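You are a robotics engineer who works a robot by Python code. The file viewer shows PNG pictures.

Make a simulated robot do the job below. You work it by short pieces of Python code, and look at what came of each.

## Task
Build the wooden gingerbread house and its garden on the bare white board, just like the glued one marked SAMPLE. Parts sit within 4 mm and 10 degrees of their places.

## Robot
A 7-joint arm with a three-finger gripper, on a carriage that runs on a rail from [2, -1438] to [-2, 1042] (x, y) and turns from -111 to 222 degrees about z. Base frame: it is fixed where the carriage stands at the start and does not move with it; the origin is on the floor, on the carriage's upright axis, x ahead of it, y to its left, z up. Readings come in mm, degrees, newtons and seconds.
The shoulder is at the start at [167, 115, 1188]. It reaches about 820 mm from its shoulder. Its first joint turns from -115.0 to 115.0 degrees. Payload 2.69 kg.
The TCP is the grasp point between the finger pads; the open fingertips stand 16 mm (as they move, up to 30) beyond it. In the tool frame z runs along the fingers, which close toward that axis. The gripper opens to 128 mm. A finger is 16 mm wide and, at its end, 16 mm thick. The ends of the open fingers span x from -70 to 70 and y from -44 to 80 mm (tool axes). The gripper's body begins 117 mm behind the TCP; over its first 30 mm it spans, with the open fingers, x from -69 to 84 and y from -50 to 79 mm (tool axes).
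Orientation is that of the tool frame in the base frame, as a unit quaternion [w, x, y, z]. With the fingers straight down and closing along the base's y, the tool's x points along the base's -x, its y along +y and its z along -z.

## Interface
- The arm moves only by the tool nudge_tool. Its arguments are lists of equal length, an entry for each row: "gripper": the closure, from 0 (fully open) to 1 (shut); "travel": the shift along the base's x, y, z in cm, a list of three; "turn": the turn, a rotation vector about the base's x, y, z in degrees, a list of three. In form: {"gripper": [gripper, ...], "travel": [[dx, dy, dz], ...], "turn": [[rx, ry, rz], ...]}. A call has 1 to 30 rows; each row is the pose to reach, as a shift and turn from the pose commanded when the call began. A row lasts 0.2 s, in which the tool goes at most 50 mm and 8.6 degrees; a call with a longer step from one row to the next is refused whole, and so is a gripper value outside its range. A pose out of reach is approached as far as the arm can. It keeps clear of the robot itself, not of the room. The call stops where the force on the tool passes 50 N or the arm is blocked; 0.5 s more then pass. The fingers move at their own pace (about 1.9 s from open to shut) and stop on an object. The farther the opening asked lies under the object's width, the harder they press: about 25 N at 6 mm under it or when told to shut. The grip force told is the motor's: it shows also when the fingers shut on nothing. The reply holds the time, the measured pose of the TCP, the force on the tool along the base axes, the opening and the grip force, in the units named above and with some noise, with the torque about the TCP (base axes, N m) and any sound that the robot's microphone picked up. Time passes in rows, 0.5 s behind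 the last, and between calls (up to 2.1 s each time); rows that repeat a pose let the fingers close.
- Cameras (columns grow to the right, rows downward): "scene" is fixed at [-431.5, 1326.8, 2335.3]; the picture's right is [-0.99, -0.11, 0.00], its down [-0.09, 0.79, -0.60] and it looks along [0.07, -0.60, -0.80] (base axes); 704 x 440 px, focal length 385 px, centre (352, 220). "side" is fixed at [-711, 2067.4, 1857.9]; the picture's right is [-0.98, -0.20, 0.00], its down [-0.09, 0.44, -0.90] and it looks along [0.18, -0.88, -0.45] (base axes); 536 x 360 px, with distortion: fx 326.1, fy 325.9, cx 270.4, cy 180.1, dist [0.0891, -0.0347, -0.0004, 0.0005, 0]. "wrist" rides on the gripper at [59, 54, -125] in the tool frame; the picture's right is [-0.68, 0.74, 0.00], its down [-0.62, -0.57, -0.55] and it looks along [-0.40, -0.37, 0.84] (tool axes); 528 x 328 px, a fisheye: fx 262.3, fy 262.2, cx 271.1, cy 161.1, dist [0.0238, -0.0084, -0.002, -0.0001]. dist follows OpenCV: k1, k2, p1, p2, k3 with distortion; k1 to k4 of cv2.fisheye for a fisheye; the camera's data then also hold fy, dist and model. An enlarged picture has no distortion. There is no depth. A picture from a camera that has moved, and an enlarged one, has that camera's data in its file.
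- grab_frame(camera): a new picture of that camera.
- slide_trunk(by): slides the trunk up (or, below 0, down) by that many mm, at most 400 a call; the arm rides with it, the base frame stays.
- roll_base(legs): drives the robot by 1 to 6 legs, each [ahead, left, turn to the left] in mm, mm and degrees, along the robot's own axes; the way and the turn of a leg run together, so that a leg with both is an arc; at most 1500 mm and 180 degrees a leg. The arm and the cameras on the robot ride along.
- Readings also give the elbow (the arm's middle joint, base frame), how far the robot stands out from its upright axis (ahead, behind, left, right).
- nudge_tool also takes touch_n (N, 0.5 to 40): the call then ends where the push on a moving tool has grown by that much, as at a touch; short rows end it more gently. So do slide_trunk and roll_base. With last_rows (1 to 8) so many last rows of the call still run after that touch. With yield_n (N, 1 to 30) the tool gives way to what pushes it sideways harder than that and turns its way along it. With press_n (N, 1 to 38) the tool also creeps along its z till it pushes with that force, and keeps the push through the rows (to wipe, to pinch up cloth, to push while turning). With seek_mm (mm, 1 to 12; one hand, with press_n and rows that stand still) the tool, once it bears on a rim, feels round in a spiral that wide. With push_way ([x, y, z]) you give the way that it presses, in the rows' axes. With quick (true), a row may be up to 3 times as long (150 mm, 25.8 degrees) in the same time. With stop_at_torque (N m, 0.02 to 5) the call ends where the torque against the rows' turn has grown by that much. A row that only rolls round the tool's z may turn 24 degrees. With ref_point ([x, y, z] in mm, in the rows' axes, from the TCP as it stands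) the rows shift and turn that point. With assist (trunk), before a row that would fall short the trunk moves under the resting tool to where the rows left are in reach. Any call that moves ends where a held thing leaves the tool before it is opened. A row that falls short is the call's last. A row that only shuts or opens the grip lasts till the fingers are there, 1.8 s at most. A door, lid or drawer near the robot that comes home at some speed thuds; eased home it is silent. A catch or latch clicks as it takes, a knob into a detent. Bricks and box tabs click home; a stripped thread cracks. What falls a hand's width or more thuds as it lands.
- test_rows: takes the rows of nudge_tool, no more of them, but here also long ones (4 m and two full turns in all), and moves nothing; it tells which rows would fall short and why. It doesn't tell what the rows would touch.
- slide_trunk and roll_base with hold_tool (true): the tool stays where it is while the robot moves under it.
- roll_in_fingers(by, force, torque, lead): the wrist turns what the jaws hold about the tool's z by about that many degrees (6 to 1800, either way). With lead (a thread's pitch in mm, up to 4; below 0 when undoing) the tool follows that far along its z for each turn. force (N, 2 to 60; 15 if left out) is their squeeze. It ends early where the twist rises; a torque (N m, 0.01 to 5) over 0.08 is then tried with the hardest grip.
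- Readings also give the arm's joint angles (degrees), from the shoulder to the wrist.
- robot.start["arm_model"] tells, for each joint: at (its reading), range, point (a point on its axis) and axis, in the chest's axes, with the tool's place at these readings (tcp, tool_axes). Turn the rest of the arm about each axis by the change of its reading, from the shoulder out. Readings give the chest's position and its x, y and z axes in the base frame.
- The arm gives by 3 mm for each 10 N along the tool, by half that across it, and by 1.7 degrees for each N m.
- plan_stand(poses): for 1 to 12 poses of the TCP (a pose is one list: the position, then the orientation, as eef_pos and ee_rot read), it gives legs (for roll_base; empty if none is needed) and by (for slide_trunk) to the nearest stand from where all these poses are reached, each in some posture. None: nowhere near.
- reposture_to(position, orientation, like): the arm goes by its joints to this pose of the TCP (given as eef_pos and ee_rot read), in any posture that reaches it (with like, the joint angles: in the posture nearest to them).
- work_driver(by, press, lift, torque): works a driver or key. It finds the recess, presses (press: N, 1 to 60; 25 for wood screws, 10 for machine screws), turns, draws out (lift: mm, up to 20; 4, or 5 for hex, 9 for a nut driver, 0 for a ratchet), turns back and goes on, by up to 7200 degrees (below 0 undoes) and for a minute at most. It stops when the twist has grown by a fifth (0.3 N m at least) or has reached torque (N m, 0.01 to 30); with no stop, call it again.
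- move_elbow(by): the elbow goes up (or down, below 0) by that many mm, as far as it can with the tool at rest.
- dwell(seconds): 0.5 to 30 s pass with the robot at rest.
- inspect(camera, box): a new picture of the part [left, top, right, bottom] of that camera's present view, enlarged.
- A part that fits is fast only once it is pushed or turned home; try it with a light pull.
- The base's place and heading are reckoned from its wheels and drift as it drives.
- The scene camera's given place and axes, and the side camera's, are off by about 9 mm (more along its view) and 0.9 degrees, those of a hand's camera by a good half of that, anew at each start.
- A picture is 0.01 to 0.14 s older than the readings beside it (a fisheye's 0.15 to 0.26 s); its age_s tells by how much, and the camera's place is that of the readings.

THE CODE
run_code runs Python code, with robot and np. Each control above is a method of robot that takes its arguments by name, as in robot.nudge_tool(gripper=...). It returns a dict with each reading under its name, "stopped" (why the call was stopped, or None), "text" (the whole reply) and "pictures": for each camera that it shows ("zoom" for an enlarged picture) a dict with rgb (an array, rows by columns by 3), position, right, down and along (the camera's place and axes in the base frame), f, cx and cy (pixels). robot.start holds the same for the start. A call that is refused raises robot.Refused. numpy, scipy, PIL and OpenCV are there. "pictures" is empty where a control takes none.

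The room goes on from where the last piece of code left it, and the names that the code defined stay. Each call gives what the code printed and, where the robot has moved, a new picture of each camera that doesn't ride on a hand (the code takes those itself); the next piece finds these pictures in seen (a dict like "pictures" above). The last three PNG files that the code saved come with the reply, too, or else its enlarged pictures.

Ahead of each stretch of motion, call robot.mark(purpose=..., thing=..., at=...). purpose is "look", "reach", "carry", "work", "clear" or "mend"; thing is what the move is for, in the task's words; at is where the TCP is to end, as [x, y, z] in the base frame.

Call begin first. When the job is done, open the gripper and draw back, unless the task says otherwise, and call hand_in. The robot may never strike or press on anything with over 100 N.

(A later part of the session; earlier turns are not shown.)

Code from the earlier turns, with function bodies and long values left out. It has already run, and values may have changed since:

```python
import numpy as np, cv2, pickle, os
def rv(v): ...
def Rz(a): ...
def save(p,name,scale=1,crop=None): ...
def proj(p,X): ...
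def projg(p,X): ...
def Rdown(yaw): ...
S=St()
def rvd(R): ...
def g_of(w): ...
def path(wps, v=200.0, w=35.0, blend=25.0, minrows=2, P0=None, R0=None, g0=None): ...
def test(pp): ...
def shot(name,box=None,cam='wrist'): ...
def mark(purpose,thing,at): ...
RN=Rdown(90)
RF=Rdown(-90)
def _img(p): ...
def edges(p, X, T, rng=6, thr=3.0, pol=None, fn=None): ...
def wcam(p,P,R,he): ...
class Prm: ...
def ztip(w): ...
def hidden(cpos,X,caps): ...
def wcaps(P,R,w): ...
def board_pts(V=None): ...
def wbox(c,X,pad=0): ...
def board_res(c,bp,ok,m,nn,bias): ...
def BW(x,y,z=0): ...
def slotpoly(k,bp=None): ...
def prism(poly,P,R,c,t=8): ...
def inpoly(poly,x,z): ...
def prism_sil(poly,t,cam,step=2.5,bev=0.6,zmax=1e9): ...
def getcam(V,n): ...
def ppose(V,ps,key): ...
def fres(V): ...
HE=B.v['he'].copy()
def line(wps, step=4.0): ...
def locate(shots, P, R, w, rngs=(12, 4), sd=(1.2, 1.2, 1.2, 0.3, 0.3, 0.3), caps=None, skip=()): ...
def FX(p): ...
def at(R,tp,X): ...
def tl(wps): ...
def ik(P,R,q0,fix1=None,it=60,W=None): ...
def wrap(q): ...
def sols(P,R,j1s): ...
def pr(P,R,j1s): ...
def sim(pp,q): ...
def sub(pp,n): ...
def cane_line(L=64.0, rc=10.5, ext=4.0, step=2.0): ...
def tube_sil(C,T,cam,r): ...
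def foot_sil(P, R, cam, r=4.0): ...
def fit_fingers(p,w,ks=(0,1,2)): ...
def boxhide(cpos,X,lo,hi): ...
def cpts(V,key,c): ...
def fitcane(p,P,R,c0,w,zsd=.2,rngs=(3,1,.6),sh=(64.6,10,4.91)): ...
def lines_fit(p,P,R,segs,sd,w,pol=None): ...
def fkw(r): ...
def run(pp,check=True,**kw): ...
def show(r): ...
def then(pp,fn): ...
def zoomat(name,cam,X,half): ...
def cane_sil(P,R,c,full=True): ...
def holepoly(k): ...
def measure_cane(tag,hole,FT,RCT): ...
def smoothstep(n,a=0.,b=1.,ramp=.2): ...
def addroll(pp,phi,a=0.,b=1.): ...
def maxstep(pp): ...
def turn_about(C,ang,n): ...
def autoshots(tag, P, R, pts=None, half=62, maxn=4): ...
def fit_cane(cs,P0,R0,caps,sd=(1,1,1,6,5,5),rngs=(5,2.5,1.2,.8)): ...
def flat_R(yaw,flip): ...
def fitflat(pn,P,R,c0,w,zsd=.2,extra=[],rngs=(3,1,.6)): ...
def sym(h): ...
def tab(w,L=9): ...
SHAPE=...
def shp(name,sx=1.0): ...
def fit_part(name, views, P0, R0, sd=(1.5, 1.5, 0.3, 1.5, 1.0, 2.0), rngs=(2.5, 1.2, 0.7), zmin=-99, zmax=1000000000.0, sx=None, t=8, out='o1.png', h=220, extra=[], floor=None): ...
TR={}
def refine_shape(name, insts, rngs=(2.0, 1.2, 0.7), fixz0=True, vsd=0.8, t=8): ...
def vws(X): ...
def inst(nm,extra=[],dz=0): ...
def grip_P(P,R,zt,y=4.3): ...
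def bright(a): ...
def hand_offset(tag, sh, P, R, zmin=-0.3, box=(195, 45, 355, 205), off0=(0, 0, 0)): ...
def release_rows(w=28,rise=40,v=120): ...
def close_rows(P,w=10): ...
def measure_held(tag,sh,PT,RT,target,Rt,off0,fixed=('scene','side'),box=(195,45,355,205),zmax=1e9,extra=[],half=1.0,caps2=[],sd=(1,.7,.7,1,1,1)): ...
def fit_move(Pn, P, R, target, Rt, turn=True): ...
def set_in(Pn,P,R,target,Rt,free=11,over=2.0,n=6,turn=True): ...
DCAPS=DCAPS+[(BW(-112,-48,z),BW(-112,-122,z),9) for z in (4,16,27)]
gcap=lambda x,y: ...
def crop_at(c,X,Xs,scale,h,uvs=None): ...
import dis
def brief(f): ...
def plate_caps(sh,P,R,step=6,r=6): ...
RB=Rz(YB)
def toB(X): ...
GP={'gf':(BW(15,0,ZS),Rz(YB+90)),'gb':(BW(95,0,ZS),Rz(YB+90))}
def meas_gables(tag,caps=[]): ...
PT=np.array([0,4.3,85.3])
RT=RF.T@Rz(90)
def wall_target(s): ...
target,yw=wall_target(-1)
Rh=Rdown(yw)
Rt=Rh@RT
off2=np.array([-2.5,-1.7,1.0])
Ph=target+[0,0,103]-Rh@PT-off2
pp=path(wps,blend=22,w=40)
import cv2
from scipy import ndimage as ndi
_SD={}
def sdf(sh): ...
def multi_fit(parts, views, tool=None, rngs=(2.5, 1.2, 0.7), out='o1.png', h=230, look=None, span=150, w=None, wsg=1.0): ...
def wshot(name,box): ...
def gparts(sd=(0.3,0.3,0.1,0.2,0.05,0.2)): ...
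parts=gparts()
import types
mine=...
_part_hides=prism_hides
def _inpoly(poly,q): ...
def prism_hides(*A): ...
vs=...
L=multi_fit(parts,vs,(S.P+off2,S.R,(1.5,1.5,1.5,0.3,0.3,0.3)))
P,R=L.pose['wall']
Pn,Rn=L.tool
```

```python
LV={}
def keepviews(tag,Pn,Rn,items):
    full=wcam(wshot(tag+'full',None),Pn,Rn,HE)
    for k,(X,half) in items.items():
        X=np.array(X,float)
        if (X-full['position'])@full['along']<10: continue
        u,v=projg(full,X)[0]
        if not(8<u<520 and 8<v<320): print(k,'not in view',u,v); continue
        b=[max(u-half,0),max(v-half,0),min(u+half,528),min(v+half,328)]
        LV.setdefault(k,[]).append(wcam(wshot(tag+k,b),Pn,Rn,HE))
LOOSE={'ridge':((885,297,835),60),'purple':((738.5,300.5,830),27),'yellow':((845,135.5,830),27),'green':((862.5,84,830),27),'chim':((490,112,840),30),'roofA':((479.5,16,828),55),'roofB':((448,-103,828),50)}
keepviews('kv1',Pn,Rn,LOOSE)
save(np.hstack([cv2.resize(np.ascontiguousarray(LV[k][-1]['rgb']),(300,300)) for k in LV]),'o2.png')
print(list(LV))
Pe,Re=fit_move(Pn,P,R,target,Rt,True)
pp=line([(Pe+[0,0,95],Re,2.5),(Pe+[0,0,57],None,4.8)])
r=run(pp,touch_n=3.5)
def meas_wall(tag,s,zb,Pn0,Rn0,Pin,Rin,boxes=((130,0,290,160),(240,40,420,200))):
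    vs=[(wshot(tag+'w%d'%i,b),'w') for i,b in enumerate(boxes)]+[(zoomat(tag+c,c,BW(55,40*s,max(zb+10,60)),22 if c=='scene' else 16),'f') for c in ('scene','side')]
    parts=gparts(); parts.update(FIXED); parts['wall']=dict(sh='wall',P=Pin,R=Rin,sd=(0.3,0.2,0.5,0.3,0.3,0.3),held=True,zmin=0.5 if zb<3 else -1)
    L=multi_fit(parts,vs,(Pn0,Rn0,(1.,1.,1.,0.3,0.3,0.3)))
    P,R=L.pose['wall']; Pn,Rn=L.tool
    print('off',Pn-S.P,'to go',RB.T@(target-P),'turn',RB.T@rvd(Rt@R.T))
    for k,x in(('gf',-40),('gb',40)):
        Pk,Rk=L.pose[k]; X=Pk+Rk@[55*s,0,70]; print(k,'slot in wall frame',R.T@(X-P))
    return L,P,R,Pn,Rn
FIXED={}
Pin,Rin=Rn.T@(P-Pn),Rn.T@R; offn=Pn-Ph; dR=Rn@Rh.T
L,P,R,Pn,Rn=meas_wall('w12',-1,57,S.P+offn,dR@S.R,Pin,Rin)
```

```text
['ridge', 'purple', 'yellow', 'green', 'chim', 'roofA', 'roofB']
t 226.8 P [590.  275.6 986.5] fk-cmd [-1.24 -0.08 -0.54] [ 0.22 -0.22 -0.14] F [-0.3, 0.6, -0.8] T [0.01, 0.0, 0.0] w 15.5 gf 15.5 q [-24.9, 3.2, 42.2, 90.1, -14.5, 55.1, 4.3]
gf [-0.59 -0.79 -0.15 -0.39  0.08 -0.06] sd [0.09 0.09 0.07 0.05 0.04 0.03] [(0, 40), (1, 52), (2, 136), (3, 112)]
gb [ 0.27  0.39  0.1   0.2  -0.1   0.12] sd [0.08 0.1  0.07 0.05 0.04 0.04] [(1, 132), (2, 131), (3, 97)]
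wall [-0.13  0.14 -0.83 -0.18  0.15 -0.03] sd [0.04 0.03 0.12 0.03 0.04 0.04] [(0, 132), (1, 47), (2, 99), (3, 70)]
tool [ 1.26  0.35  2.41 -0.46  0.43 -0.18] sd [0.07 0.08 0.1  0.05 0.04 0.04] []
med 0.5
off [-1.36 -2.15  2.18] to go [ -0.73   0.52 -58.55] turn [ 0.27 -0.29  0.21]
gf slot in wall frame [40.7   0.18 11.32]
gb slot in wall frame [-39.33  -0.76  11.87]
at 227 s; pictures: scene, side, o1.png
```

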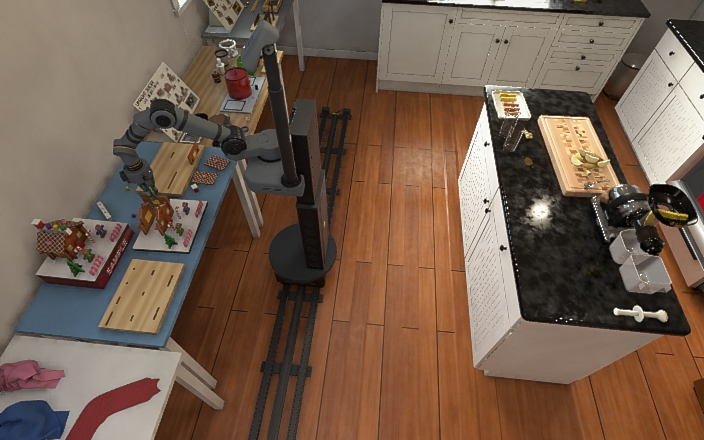

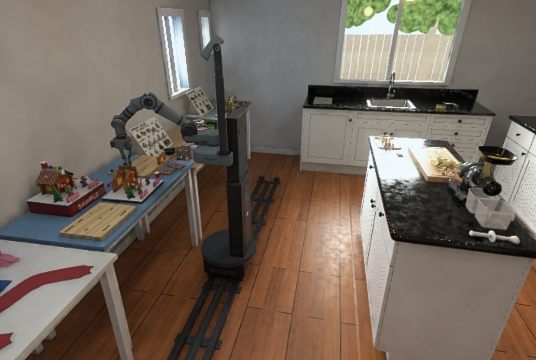

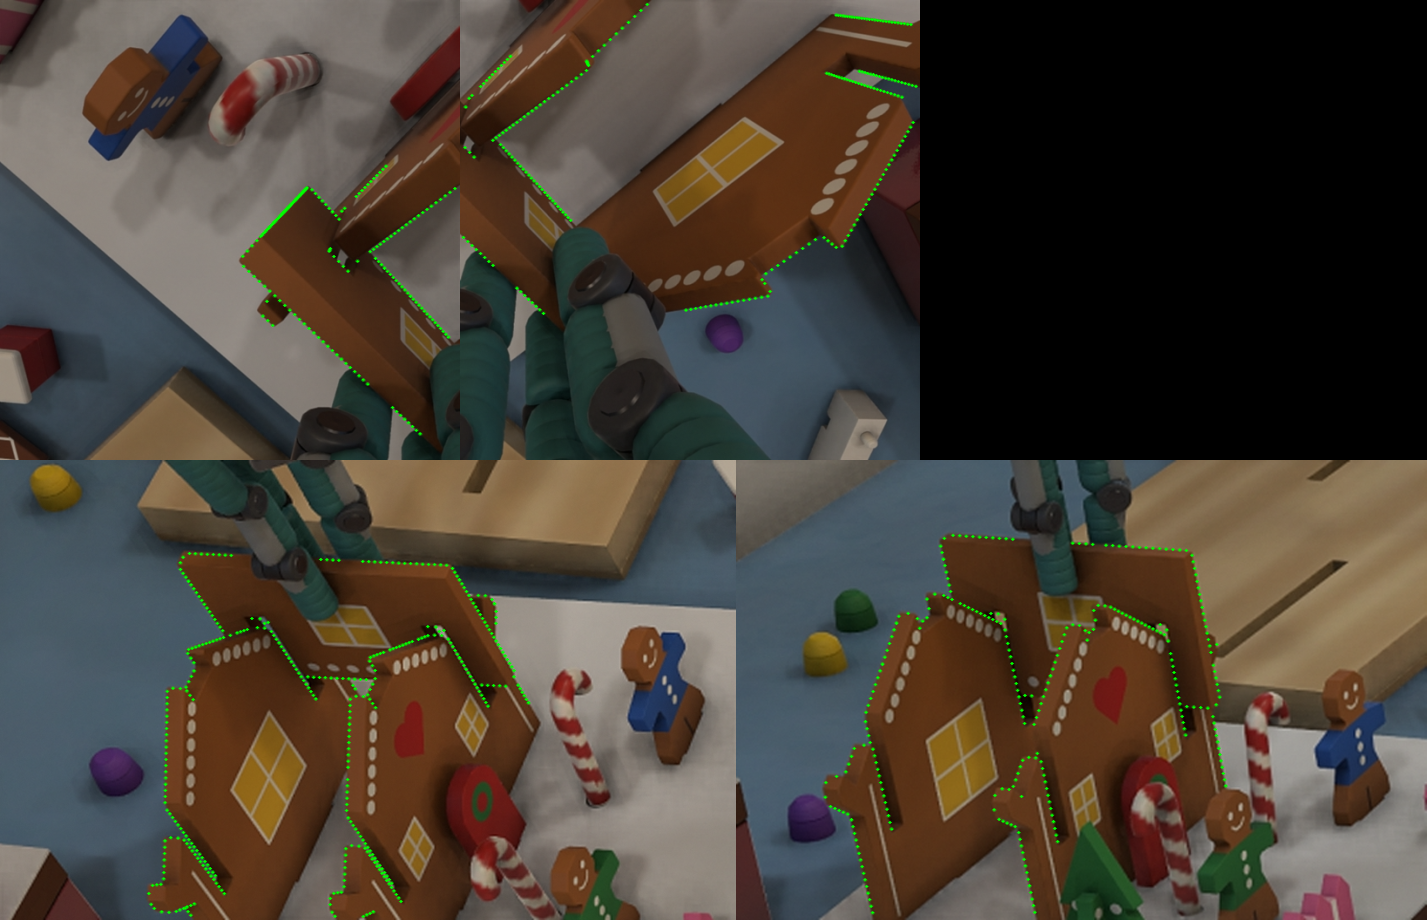

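```python
def meas_wall_f(tag,s,zb,P,R,Pn,Rn):
    vs=[(zoomat(tag+c,c,BW(55,30*s,max(zb+10,60)),24 if c=='scene' else 17),'f') for c in ('scene','side')]
    parts=gparts(); parts.update(FIXED); parts['wall']=dict(sh='wall',P=P,R=R,sd=(1,1,1,0.3,0.4,0.4),zmin=0.5 if zb<3 else -1)
    L=multi_fit(parts,vs,(Pn,Rn,[1e-3]*6),h=260)
    P,R=L.pose['wall']
    print('to go',RB.T@(target-P),'turn',RB.T@rvd(Rt@R.T))
    for k in('gf','gb'):
        Pk,Rk=L.pose[k]; X=Pk+Rk@[55*s,0,70]; print(k,'slot in wall frame',R.T@(X-P))
    return L,P,R
L2,P2,R2=meas_wall_f('w13',-1,57,P,R,Pn,Rn)
```

```text
gf [-0.02  0.09  0.09  0.03  0.   -0.02] sd [0.11 0.11 0.08 0.06 0.04 0.04] [(0, 135), (1, 108)]
gb [-0.03 -0.09  0.1  -0.02 -0.    0.13] sd [0.11 0.12 0.08 0.06 0.04 0.05] [(0, 130), (1, 92)]
wall [-0.93 -0.02 -0.31 -0.46  0.53  0.11] sd [0.15 0.15 0.13 0.1  0.09 0.07] [(0, 90), (1, 64)]
tool [0. 0. 0. 0. 0. 0.] sd [0. 0. 0. 0. 0. 0.] []
med 0.52
to go [ -1.66   0.49 -58.24] turn [-0.2   0.23  0.11]
gf slot in wall frame [41.84 -0.47 12.18]
gb slot in wall frame [-38.73  -0.59  11.91]
at 227 s; pictures: o1.png
```

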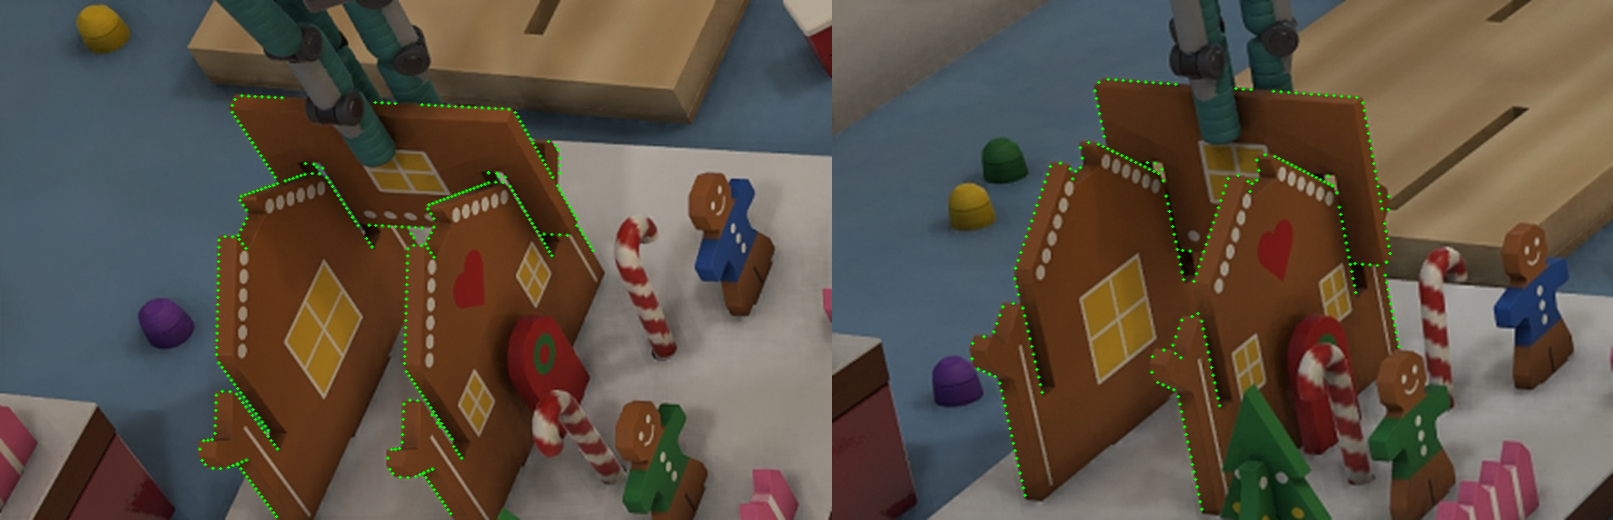

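```python
p=wshot('w14',(225,60,285,120)); c=wcam(p,Pn,Rn,HE)
im=cv2.resize(np.ascontiguousarray(p['rgb']),(900,900),interpolation=cv2.INTER_CUBIC)
im=np.clip(im.astype(float)*1.8,0,255).astype(np.uint8); s=900/p['rgb'].shape[0]
def wire(im,c,s,sh,P,R,col,t=8):
    poly=np.array(SHAPE[sh],float)
    for y in(-t/2,t/2):
        for a,b in zip(poly,np.roll(poly,-1,0)):
            X=np.array([[a[0],y,a[1]],[b[0],y,b[1]]]); W=P+X@R.T
            if (((W-c['position'])@c['along'])<10).any(): continue
            u=np.clip((proj(c,W)+0.5)*s-0.5,-20000,20000)
            cv2.line(im,tuple(np.round(u[0]*16).astype(int).tolist()),tuple(np.round(u[1]*16).astype(int).tolist()),col,1,cv2.LINE_AA,4)
im0=im.copy()
wire(im,c,s,'wall',P,R,(0,255,0)); wire(im,c,s,'gf',*L.pose['gf'],(0,255,255))
save(np.hstack([im0,im]),'o1.png')
```

```text
at 227 s; pictures: o1.png
```

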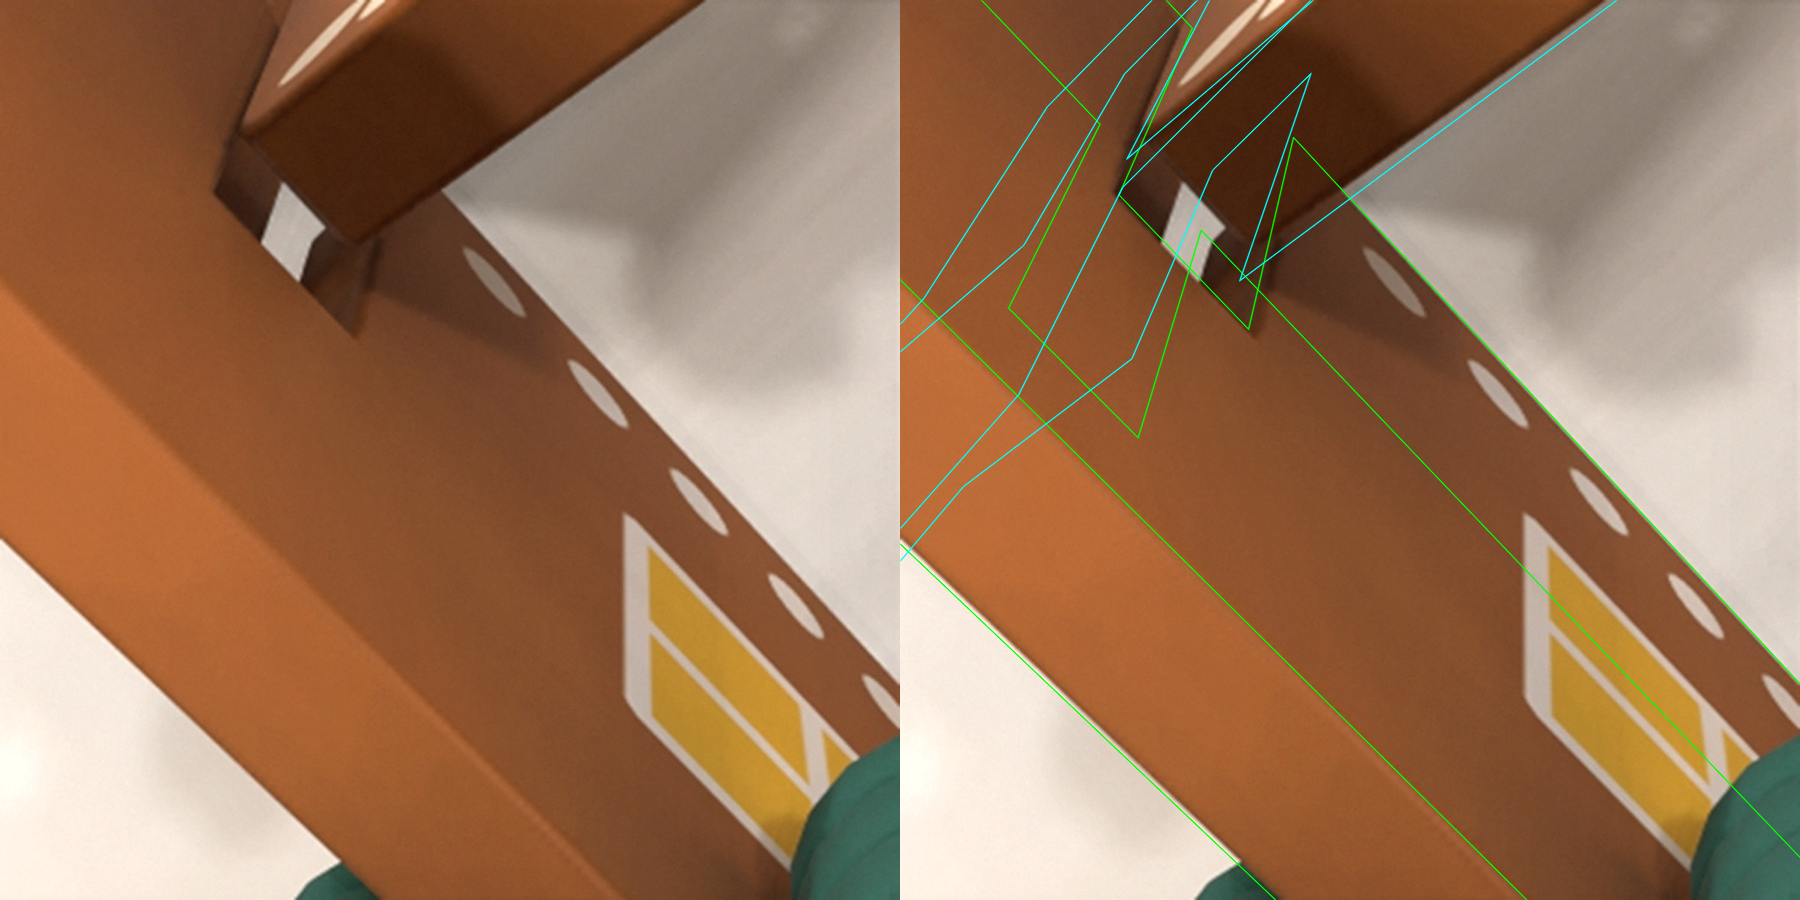

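```python
Pe=S.P+RB@[-1.55,0.55,-58.3]
pp=line([(Pe+[0,0,56],None,2.5),(Pe+[0,0,38],None,3.0),(Pe+[0,0,6],None,4.8),(Pe+[0,0,-2],None,2.7)])
Pc0=S.P.copy()
r=run(pp,touch_n=5)
d=S.P-Pc0
L2,P2,R2=meas_wall_f('w15',-1,58.3+d[2],P2+d,R2,Pn+d,Rn)
```

```text
cmd now [588.4  278.83 926.66] short of the end by [ 0.    0.   -2.69]
t 231.2 P [588.8 277.1 927.4] fk-cmd [0.13 0.44 0.  ] [ 0.23 -0.29 -0.15] F [0.7, -0.2, 0.0] T [0.01, 0.02, 0.01] w 15.5 gf 14.9 q [-25.3, 3.6, 49.4, 91.6, -11.5, 44.7, 7.3]
   >> stopped in row 18: the force on the tool changed by as much as was asked; the commanded pose now lies on the row's line, as far along as the tool got
gf [-0.03  0.11  0.08  0.07 -0.01 -0.04] sd [0.1  0.11 0.08 0.06 0.04 0.04] [(0, 132), (1, 110)]
gb [-0.1   0.15  0.03  0.04 -0.04 -0.13] sd [0.11 0.13 0.08 0.07 0.04 0.06] [(0, 121), (1, 93)]
wall [ 0.96 -0.3   0.24  0.2  -0.46 -0.36] sd [0.28 0.37 0.23 0.24 0.15 0.14] [(0, 31), (1, 29)]
tool [0. 0. 0. 0. 0. 0.] sd [0. 0. 0. 0. 0. 0.] []
med 0.42
to go [ 0.85 -0.34 -0.86] turn [ 0.01 -0.23  0.47]
gf slot in wall frame [39.64  0.72 69.21]
gb slot in wall frame [-40.51   0.18  69.5 ]
at 231 s; pictures: scene, side, o1.png
```

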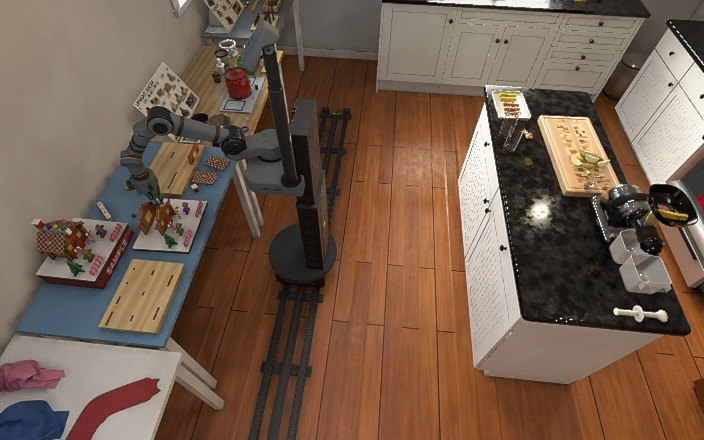

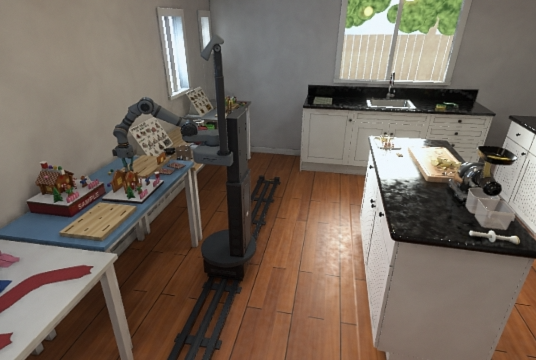

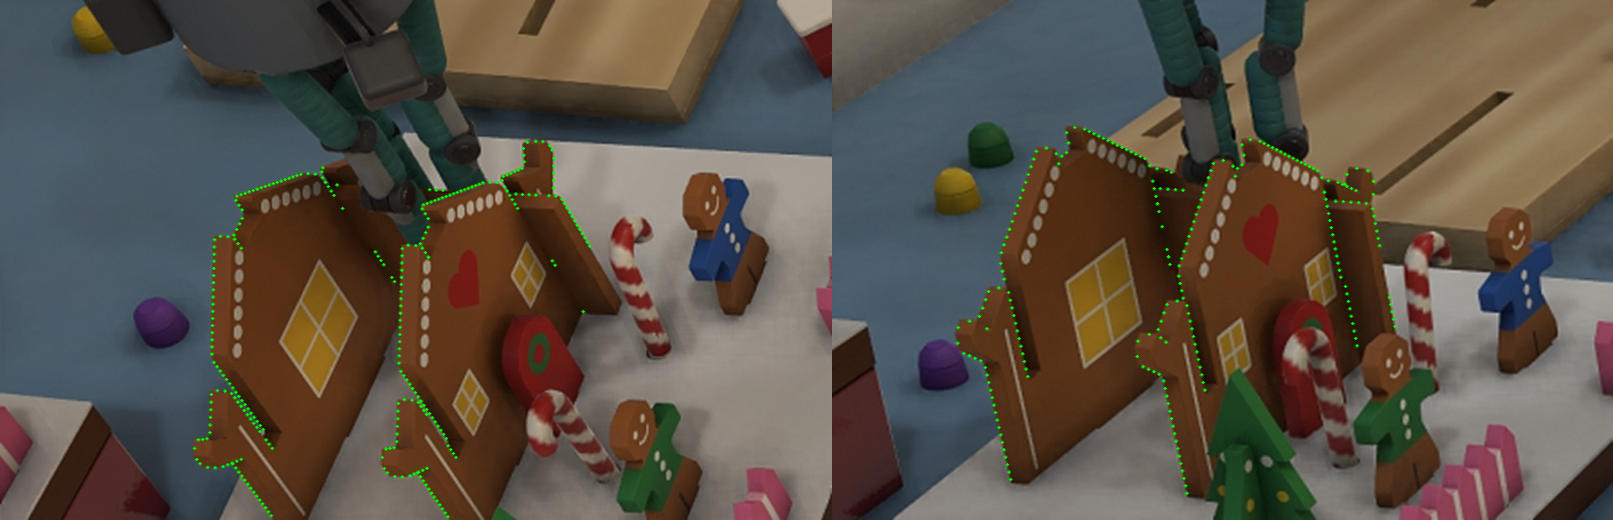

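```python
W1=(target.copy(),Rt.copy())
FIXED={'w1':dict(sh='wall',P=W1[0],R=W1[1],sd=(0.3,0.3,0.1,0.2,0.1,0.2),zmin=0.5)}
off=np.array([-2.0,-3.0,-0.5])
Rg=Rz(-0.2)@RN
Pg=grip_P(TR['w2'][0],RN,57)-off
Pa=Pg+[1.2,0,0]
P0=S.P.copy(); R0=S.R.copy()
wps=[(P0+[0,0,48],None,g_of(27),110),(P0+[-2,-55,55],Rz(8)@R0,None,200),(Pa+[0,25,55],Rg,g_of(29),220),(Pa+[0,0,32],Rg,None,120),(Pa,Rg,None,80)]
pp=[(P0,S.R,g_of(27))]+path(wps,g0=g_of(27),blend=20,w=40)
print(len(pp),maxstep(pp),test(pp))
for a in pp: print(a[0],rvd(a[1]@R0.T).round(0))
mark('clear','side wall',P0+[0,0,48])
r=run(pp[:4])
mark('reach','second side wall',Pg)
r=run(pp[4:])
off=hand_offset('w20','wall',*TR['w2'],zmin=23,off0=off,box=(165,15,385,235))
```

```text
19 (np.float64(38.0), np.float64(8.0)) every row is in reach
[588.4  278.83 926.66] [0. 0. 0.]
[588.4  278.83 936.12] [ 0.  0. -0.]
[588.4 278.8 957.9] [-0.  0.  0.]
[587.95 266.45 975.03] [-0.  0.  2.]
[586.58 228.86 980.45] [-0.  0.  8.]
[585.38 197.06 980.38] [-0.  0. 15.]
[584.18 165.57 978.88] [-0.  0. 23.]
[582.98 134.07 977.38] [-0.  0. 31.]
[581.78 102.58 975.88] [-0.  0. 39.]
[580.58  71.09 974.38] [-0.  0. 47.]
[579.38  39.59 972.88] [-0.  0. 55.]
[578.18   8.1  971.38] [-0.  0. 63.]
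[576.98 -23.39 969.87] [-0.  0. 71.]
[575.78 -54.89 968.37] [-0.  0. 79.]
[574.82 -82.78 964.73] [-0.  0. 86.]
[ 574.64 -102.24  950.53] [-0.  0. 87.]
[ 574.64 -109.72  934.35] [-0.  0. 87.]
[ 574.64 -109.81  918.72] [-0.  0. 87.]
[ 574.64 -109.81  911.95] [-0.  0. 87.]
t 233.0 P [589.4 262.7 975.9] fk-cmd [ 1.22 -2.71 -0.59] [ 0.24 -0.   -0.22] F [0.1, 0.2, -0.5] T [0.01, 0.01, 0.03] w 27.7 gf 0.1 q [-23.4, 3.1, 42.6, 92.0, -13.6, 52.6, 1.8]
t 236.4 P [ 574.6 -111.9  913.7] fk-cmd [ 0.25 -0.42 -0.07] [-0.04  0.24 -0.01] F [-0.7, -0.1, -0.1] T [0.01, -0.01, -0.01] w 28.5 gf 0.0 q [19.9, -2.7, 47.5, 101.5, -9.5, 36.2, -115.9]
wall [-1.06  0.6  -1.06 -0.22  0.04 -0.38] sd [0.09 0.26 0.74 0.29 0.09 0.09] sx [-0.] [73] med 0.25
hand offset [-1.33 -1.96  0.56]
at 236 s; pictures: scene, side, o1.png
```

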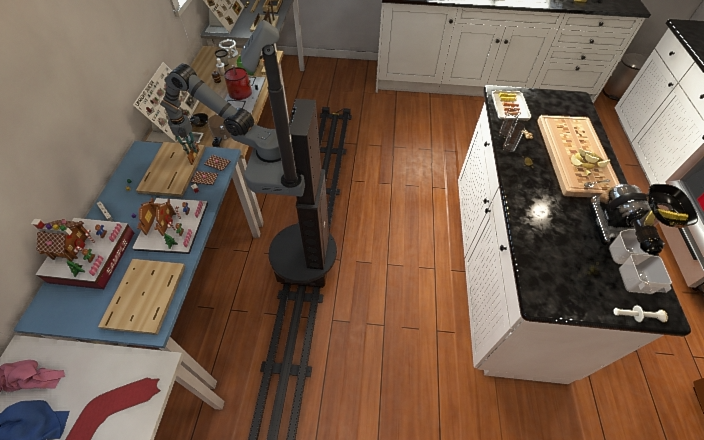

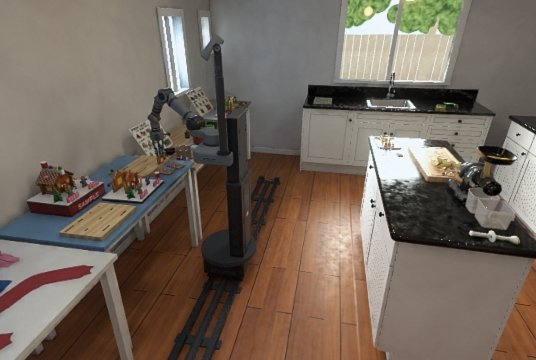

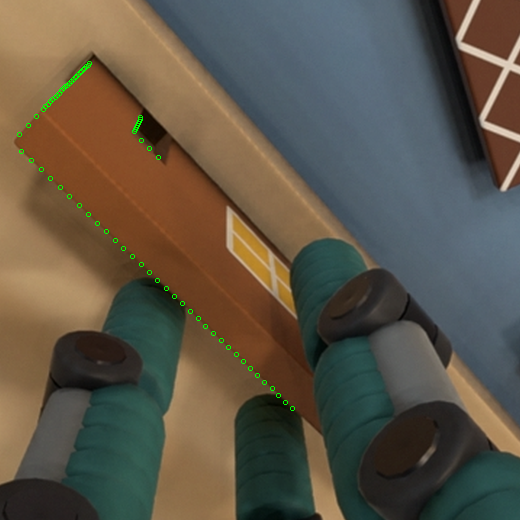

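```python
keepviews('kv2',S.P+off,Rz(0.3)@S.R,{'roofA':((479.5,16,828),75),'roofB':((448,-103,828),80),'chim':LOOSE['chim']})
vs=[(zoomat('g2'+c,c,BW(55,0,60),27 if c=='scene' else 19),'f') for c in ('scene','side')]
parts=gparts((0.5,0.5,0.1,0.5,0.05,0.5)); parts.update(FIXED)
L=multi_fit(parts,vs,None,h=260)
for k in ('gf','gb'):
    GP[k]=L.pose[k]; print(k,[toB(GP[k][0]+GP[k][1]@[y,0,z]).round(2).tolist() for y,z in((-55,70),(55,42),(55,90),(0,120))])
print(toB(L.pose['w1'][0]))
Rg=Rz(-0.4)@RN
Pg=grip_P(TR['w2'][0],RN,57)-off+[0.3,0,0]
print(Pg-S.P)
PT=np.array([0,4.3,87.0]); RT=RF.T@Rz(90)
mark('reach','second side wall',Pg)
r=run([(Pg,Rg,g_of(20)),(Pg,Rg,g_of(10)),(Pg,Rg,g_of(10))])
assert 13<r['width']<19.5
target,yw=wall_target(1); print(toB(target),yw)
Rh=Rdown(yw+180); Rt=Rh@RT
off2=np.array([-2.5,-1.8,0.0])
Ph=target+[0,0,101]-Rh@PT-off2
wps=[(Pg+[0,0,30],Rg,None,65),(Pg+[0,20,85],Rz(12)@Rg,None,160),(np.array([Ph[0],215,1075]),Rz(-5)@Rh,None,220),(Ph+[0,-18,50],Rh,None,200),(Ph+[0,0,22],Rh,None,120),(Ph,Rh,None,70)]
pp=path(wps,blend=22,w=40)
print(len(pp),maxstep(pp),test(pp))
for a in pp: print(a[0],rvd(a[1]@Rg.T).round(0))
```

```text
gf [ 0.3   0.11  0.07  0.02 -0.02  0.02] sd [0.11 0.13 0.08 0.07 0.04 0.04] [(0, 123), (1, 95)]
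gb [ 0.07  0.1   0.07 -0.03 -0.03 -0.11] sd [0.11 0.14 0.08 0.07 0.04 0.05] [(0, 120), (1, 95)]
w1 [ 0.21  0.3   0.1   0.04 -0.07 -0.22] sd [0.14 0.19 0.09 0.14 0.08 0.11] [(0, 41), (1, 29)]
med 0.42
gf [[14.86, -54.99, 70.81], [15.21, 55.01, 42.79], [15.23, 55.02, 90.79], [15.06, 0.02, 120.8]]
gb [[95.0, -54.17, 70.85], [95.05, 55.8, 42.74], [95.03, 55.85, 90.74], [94.99, 0.88, 120.8]]
[ 54.88 -55.04   0.7 ]
[-1.57 -1.04 -1.06]
t 237.3 P [ 574.3 -111.4  913.1] fk-cmd [ 0.71  0.88 -0.05] [-0.07  0.21  0.15] F [0.0, 0.8, 0.4] T [0.04, -0.02, 0.01] w 15.7 gf 17.5 q [19.9, -2.7, 47.5, 101.9, -9.4, 35.7, -115.7]
   >> mean force: [-0.05, 0.03, 0.74]
[55.13 55.42  0.6 ] 2.5658797849380885
22 (np.float64(40.4), np.float64(8.0)) every row is in reach
[ 573.06 -110.85  915.49] [0. 0. 0.]
[ 573.06 -110.85  927.84] [0. 0. 0.]
[ 573.06 -109.03  943.75] [0. 0. 1.]
[573.07 -99.71 971.42] [0. 0. 7.]
[573.44 -82.65 995.76] [ 0.  0. 14.]
[ 574.62  -53.63 1005.52] [ 0.  0. 21.]
[ 575.96  -21.26 1013.89] [ 0.  0. 29.]
[ 577.31   11.1  1022.26] [ 0.  0. 37.]
[ 578.66   43.47 1030.63] [ 0.  0. 45.]
[ 580.01   75.83 1039.  ] [ 0.  0. 53.]
[ 581.36  108.2  1047.37] [ 0.  0. 61.]
[ 582.71  140.56 1055.75] [ 0.  0. 69.]
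[ 584.06  172.93 1064.12] [ 0.  0. 78.]
[ 585.34  205.72 1072.08] [ 0.  0. 85.]
[ 585.81  243.31 1075.39] [ 0.  0. 89.]
[ 585.81  283.67 1076.02] [ 0.  0. 90.]
[ 585.81  322.04 1076.59] [ 0.  0. 91.]
[ 585.81  361.56 1076.5 ] [ 0.  0. 92.]
[ 585.81  386.32 1064.81] [ 0.  0. 93.]
[ 585.81  395.71 1046.31] [ 0.  0. 93.]
[ 585.81  396.59 1032.44] [ 0.  0. 93.]
[ 585.81  396.59 1027.43] [ 0.  0. 93.]
at 237 s; pictures: scene, side, o1.png
```

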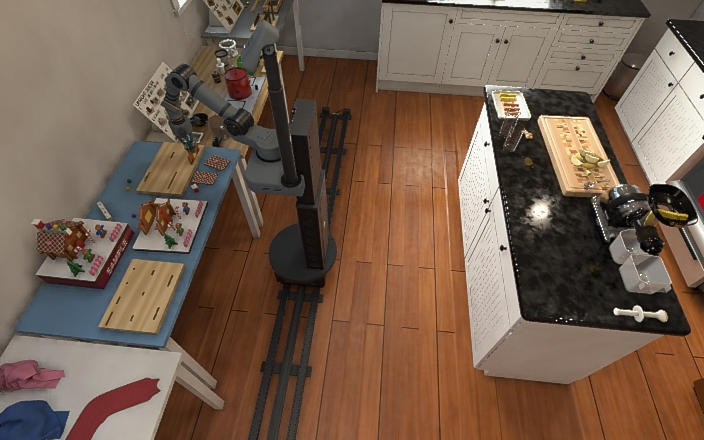

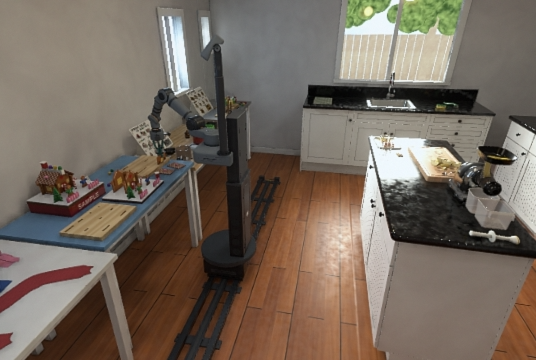

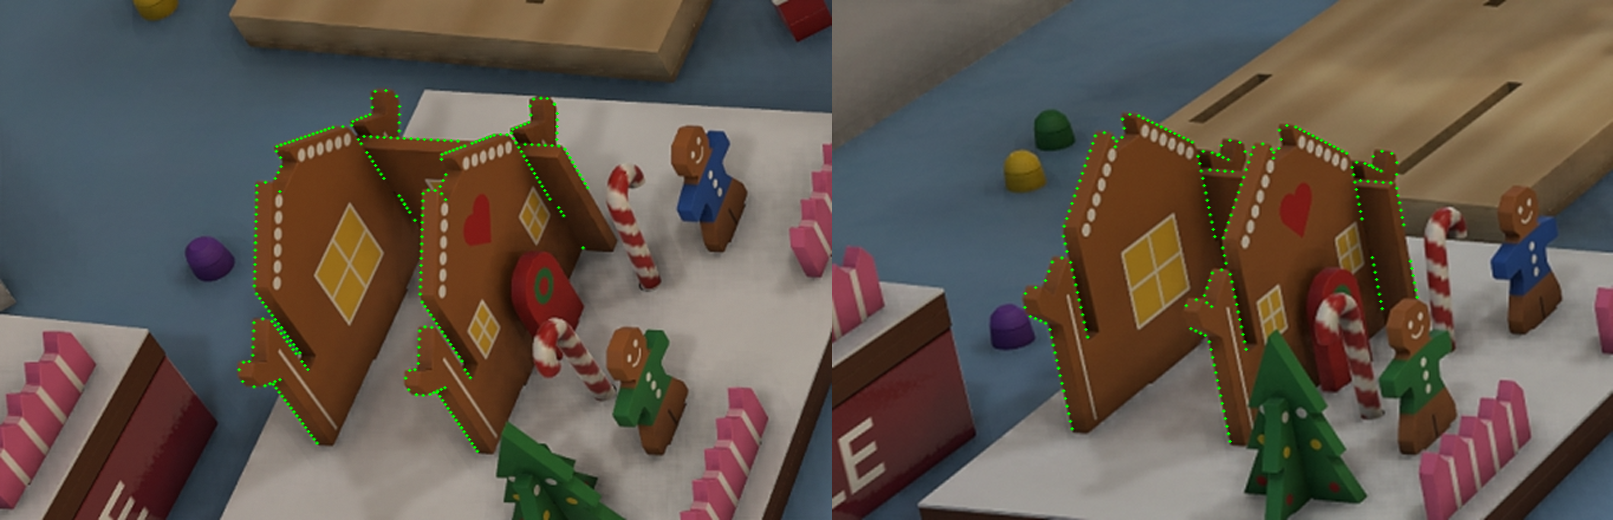

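```python
mark('carry','second side wall',Ph-[0,0,101])
r=run(pp)
vs=[(wshot('w21a',(130,0,290,160)),'w'),(wshot('w21b',(240,40,420,200)),'w')]+[(zoomat('w21'+c,c,BW(55,40,100),25 if c=='scene' else 18),'f') for c in ('scene','side')]
parts=gparts(); parts.update(FIXED); parts['wall']=dict(sh='wall',P=PT,R=RT,sd=(1,0.5,1,0.7,0.7,0.7),held=True)
L=multi_fit(parts,vs,(S.P+off2,S.R,(1.5,1.5,1.5,0.3,0.3,0.3)),out='o2.png')
P,R=L.pose['wall']; Pn,Rn=L.tool
print('off',Pn-S.P,'to go',RB.T@(target-P),'turn',RB.T@rvd(Rt@R.T))
L2,P2,R2=meas_wall_f('w22',1,101,P,R,Pn,Rn)
```

```text
t 242.2 P [ 587.4  396.  1027.7] fk-cmd [ 0.12 -0.25 -0.85] [-0.16  0.29 -0.25] F [1.0, -1.0, -0.1] T [-0.04, 0.01, 0.02] w 15.7 gf 14.7 q [-16.3, -21.7, 52.4, 57.5, -24.0, 83.5, -168.2]
gf [-0.07 -0.21 -0.01 -0.09 -0.01  0.  ] sd [0.08 0.09 0.06 0.06 0.04 0.03] [(1, 99), (2, 128), (3, 93)]
gb [-0.12 -0.18 -0.07 -0.06 -0.06 -0.04] sd [0.08 0.08 0.07 0.04 0.04 0.04] [(0, 93), (1, 100), (2, 108), (3, 44)]
w1 [ 0.23  0.    0.21  0.05 -0.06 -0.27] sd [0.13 0.19 0.09 0.14 0.08 0.1 ] [(1, 18), (2, 36), (3, 22)]
wall [ 0.7   0.05  0.97  0.12  0.12 -0.51] sd [0.03 0.04 0.14 0.03 0.03 0.04] [(0, 159), (1, 57), (2, 124), (3, 130)]
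tool [ 0.37  0.44 -0.06  0.06  0.33  0.19] sd [0.08 0.11 0.14 0.05 0.04 0.04] []
med 0.31
off [-2.13 -1.36 -0.06] to go [  -0.6   -0.6 -101.9] turn [-0.19 -0.45  0.33]
gf [-0.16 -0.01 -0.02  0.02 -0.02 -0.02] sd [0.1  0.11 0.08 0.07 0.04 0.04] [(0, 134), (1, 90)]
gb [-0.08  0.02  0.03  0.02 -0.03  0.01] sd [0.1  0.13 0.09 0.09 0.04 0.04] [(0, 113), (1, 44)]
w1 [-0.08  0.17  0.09 -0.12 -0.07 -0.05] sd [0.16 0.19 0.09 0.15 0.08 0.12] [(0, 37), (1, 26)]
wall [-0.25  0.06 -0.06  0.18  0.12 -0.07] sd [0.1  0.11 0.1  0.08 0.07 0.04] [(0, 129), (1, 143)]
tool [0. 0. 0. 0. 0. 0.] sd [0. 0. 0. 0. 0. 0.] []
med 0.46
to go [  -0.36   -0.66 -101.84] turn [-0.36 -0.57  0.4 ]
gf slot in wall frame [-39.9   -1.33 -32.04]
gb slot in wall frame [ 39.86  -0.7  -31.25]
at 242 s; pictures: scene, side, o2.png, o1.png
```

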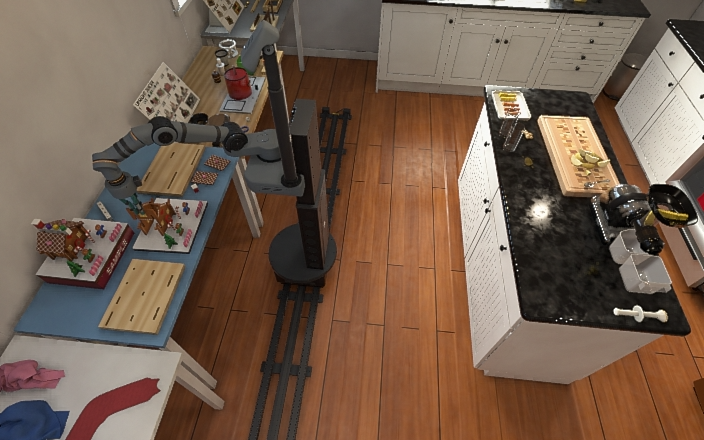

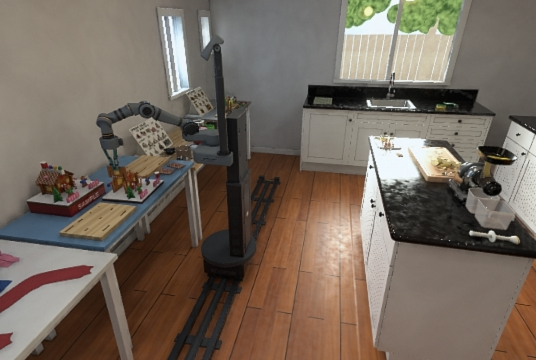

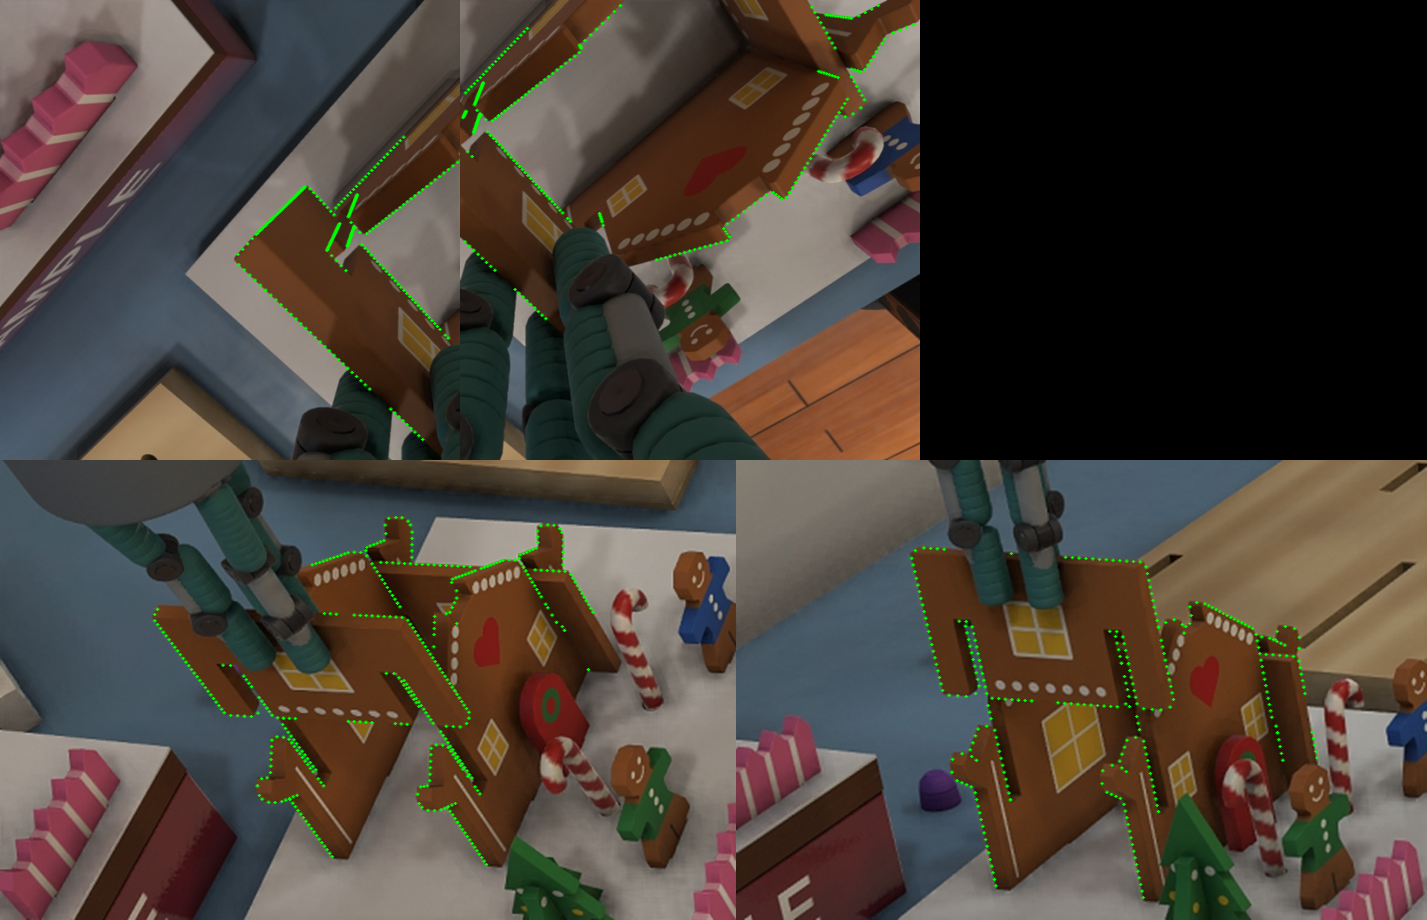

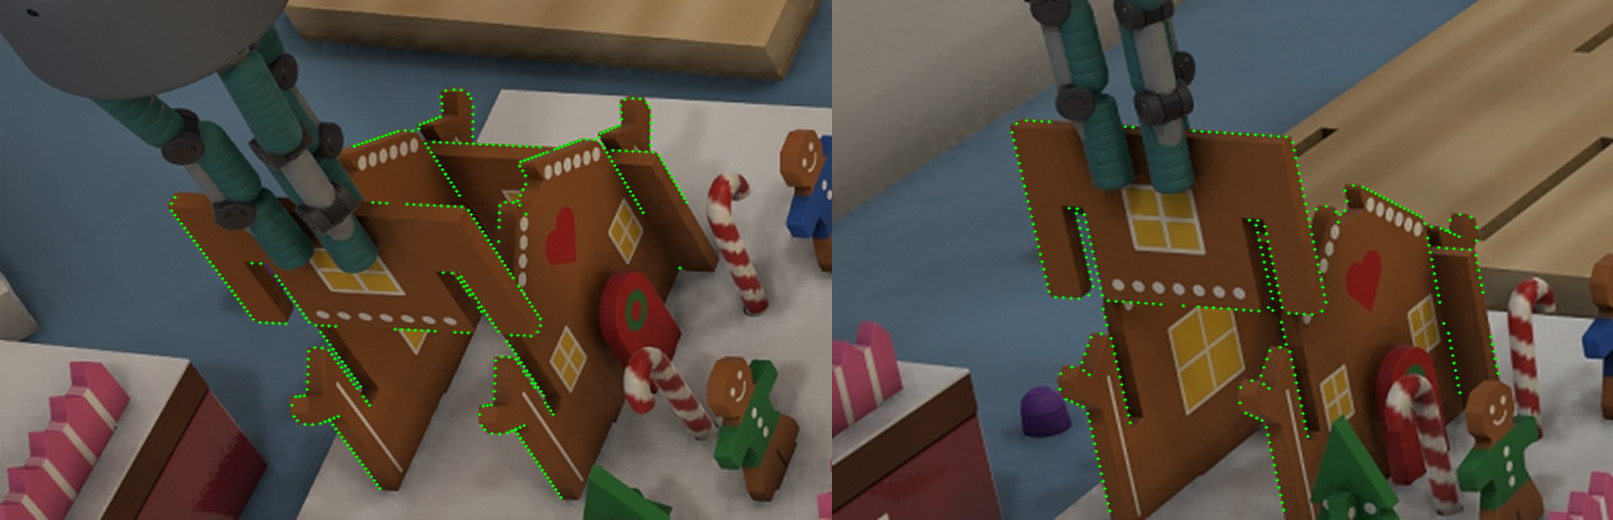

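```python
keepviews('kv3',Pn,Rn,LOOSE)
Pm=(P+P2)/2; Rm=rv(rvd(R2@R.T)/2)@R
Pc0=S.P.copy(); Rc0=S.R.copy()
Pe,Re=fit_move(Pn,Pm,Rm,target,Rt,True)
pp=line([(Pe+[0,0,97],Re,2.5),(Pe+[0,0,57],None,4.8)])
r=run(pp,touch_n=3.5)
Pn1=Pn+S.P-Pc0; Rn1=S.R@Rc0.T@Rn
L2,P2,R2=meas_wall_f('w23',1,57,target+[0,0,57],Rt,Pn1,Rn1)
```

```text
ridge not in view 169.1273878130704 -138.46125404713476
purple not in view 246.34772792764826 -72.32525324979301
yellow not in view 295.19951397354885 -183.09314094710444
green not in view 316.1098582253591 -198.78418615846786
roofA not in view 508.83282379157856 -6.179170452254567
roofB not in view 545.8983158060328 -12.884309133070332
t 245.1 P [584.2 395.6 984.5] fk-cmd [-0.39  0.2   0.6 ] [-0.37  0.19  0.  ] F [-0.6, -0.3, 0.1] T [0.01, 0.02, -0.01] w 15.7 gf 15.2 q [-14.6, -24.5, 55.5, 61.9, -21.4, 73.9, -163.9]
gf [-0.09  0.08  0.01  0.05 -0.01 -0.04] sd [0.1  0.11 0.08 0.06 0.04 0.04] [(0, 124), (1, 92)]
gb [-0.01  0.12  0.04  0.1  -0.03 -0.  ] sd [0.1  0.13 0.08 0.09 0.04 0.04] [(0, 98), (1, 60)]
w1 [-0.04  0.2   0.08 -0.07 -0.09 -0.05] sd [0.16 0.2  0.09 0.15 0.08 0.13] [(0, 35), (1, 20)]
wall [-0.11 -0.17  1.   -0.06  0.09  0.03] sd [0.12 0.12 0.12 0.08 0.08 0.05] [(0, 117), (1, 104)]
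tool [0. 0. 0. 0. 0. 0.] sd [0. 0. 0. 0. 0. 0.] []
med 0.42
to go [  0.1    0.17 -58.  ] turn [ 0.06 -0.09 -0.03]
gf slot in wall frame [-39.81   0.07  12.14]
gb slot in wall frame [40.01  0.1  12.27]
at 245 s; pictures: scene, side, o1.png
```

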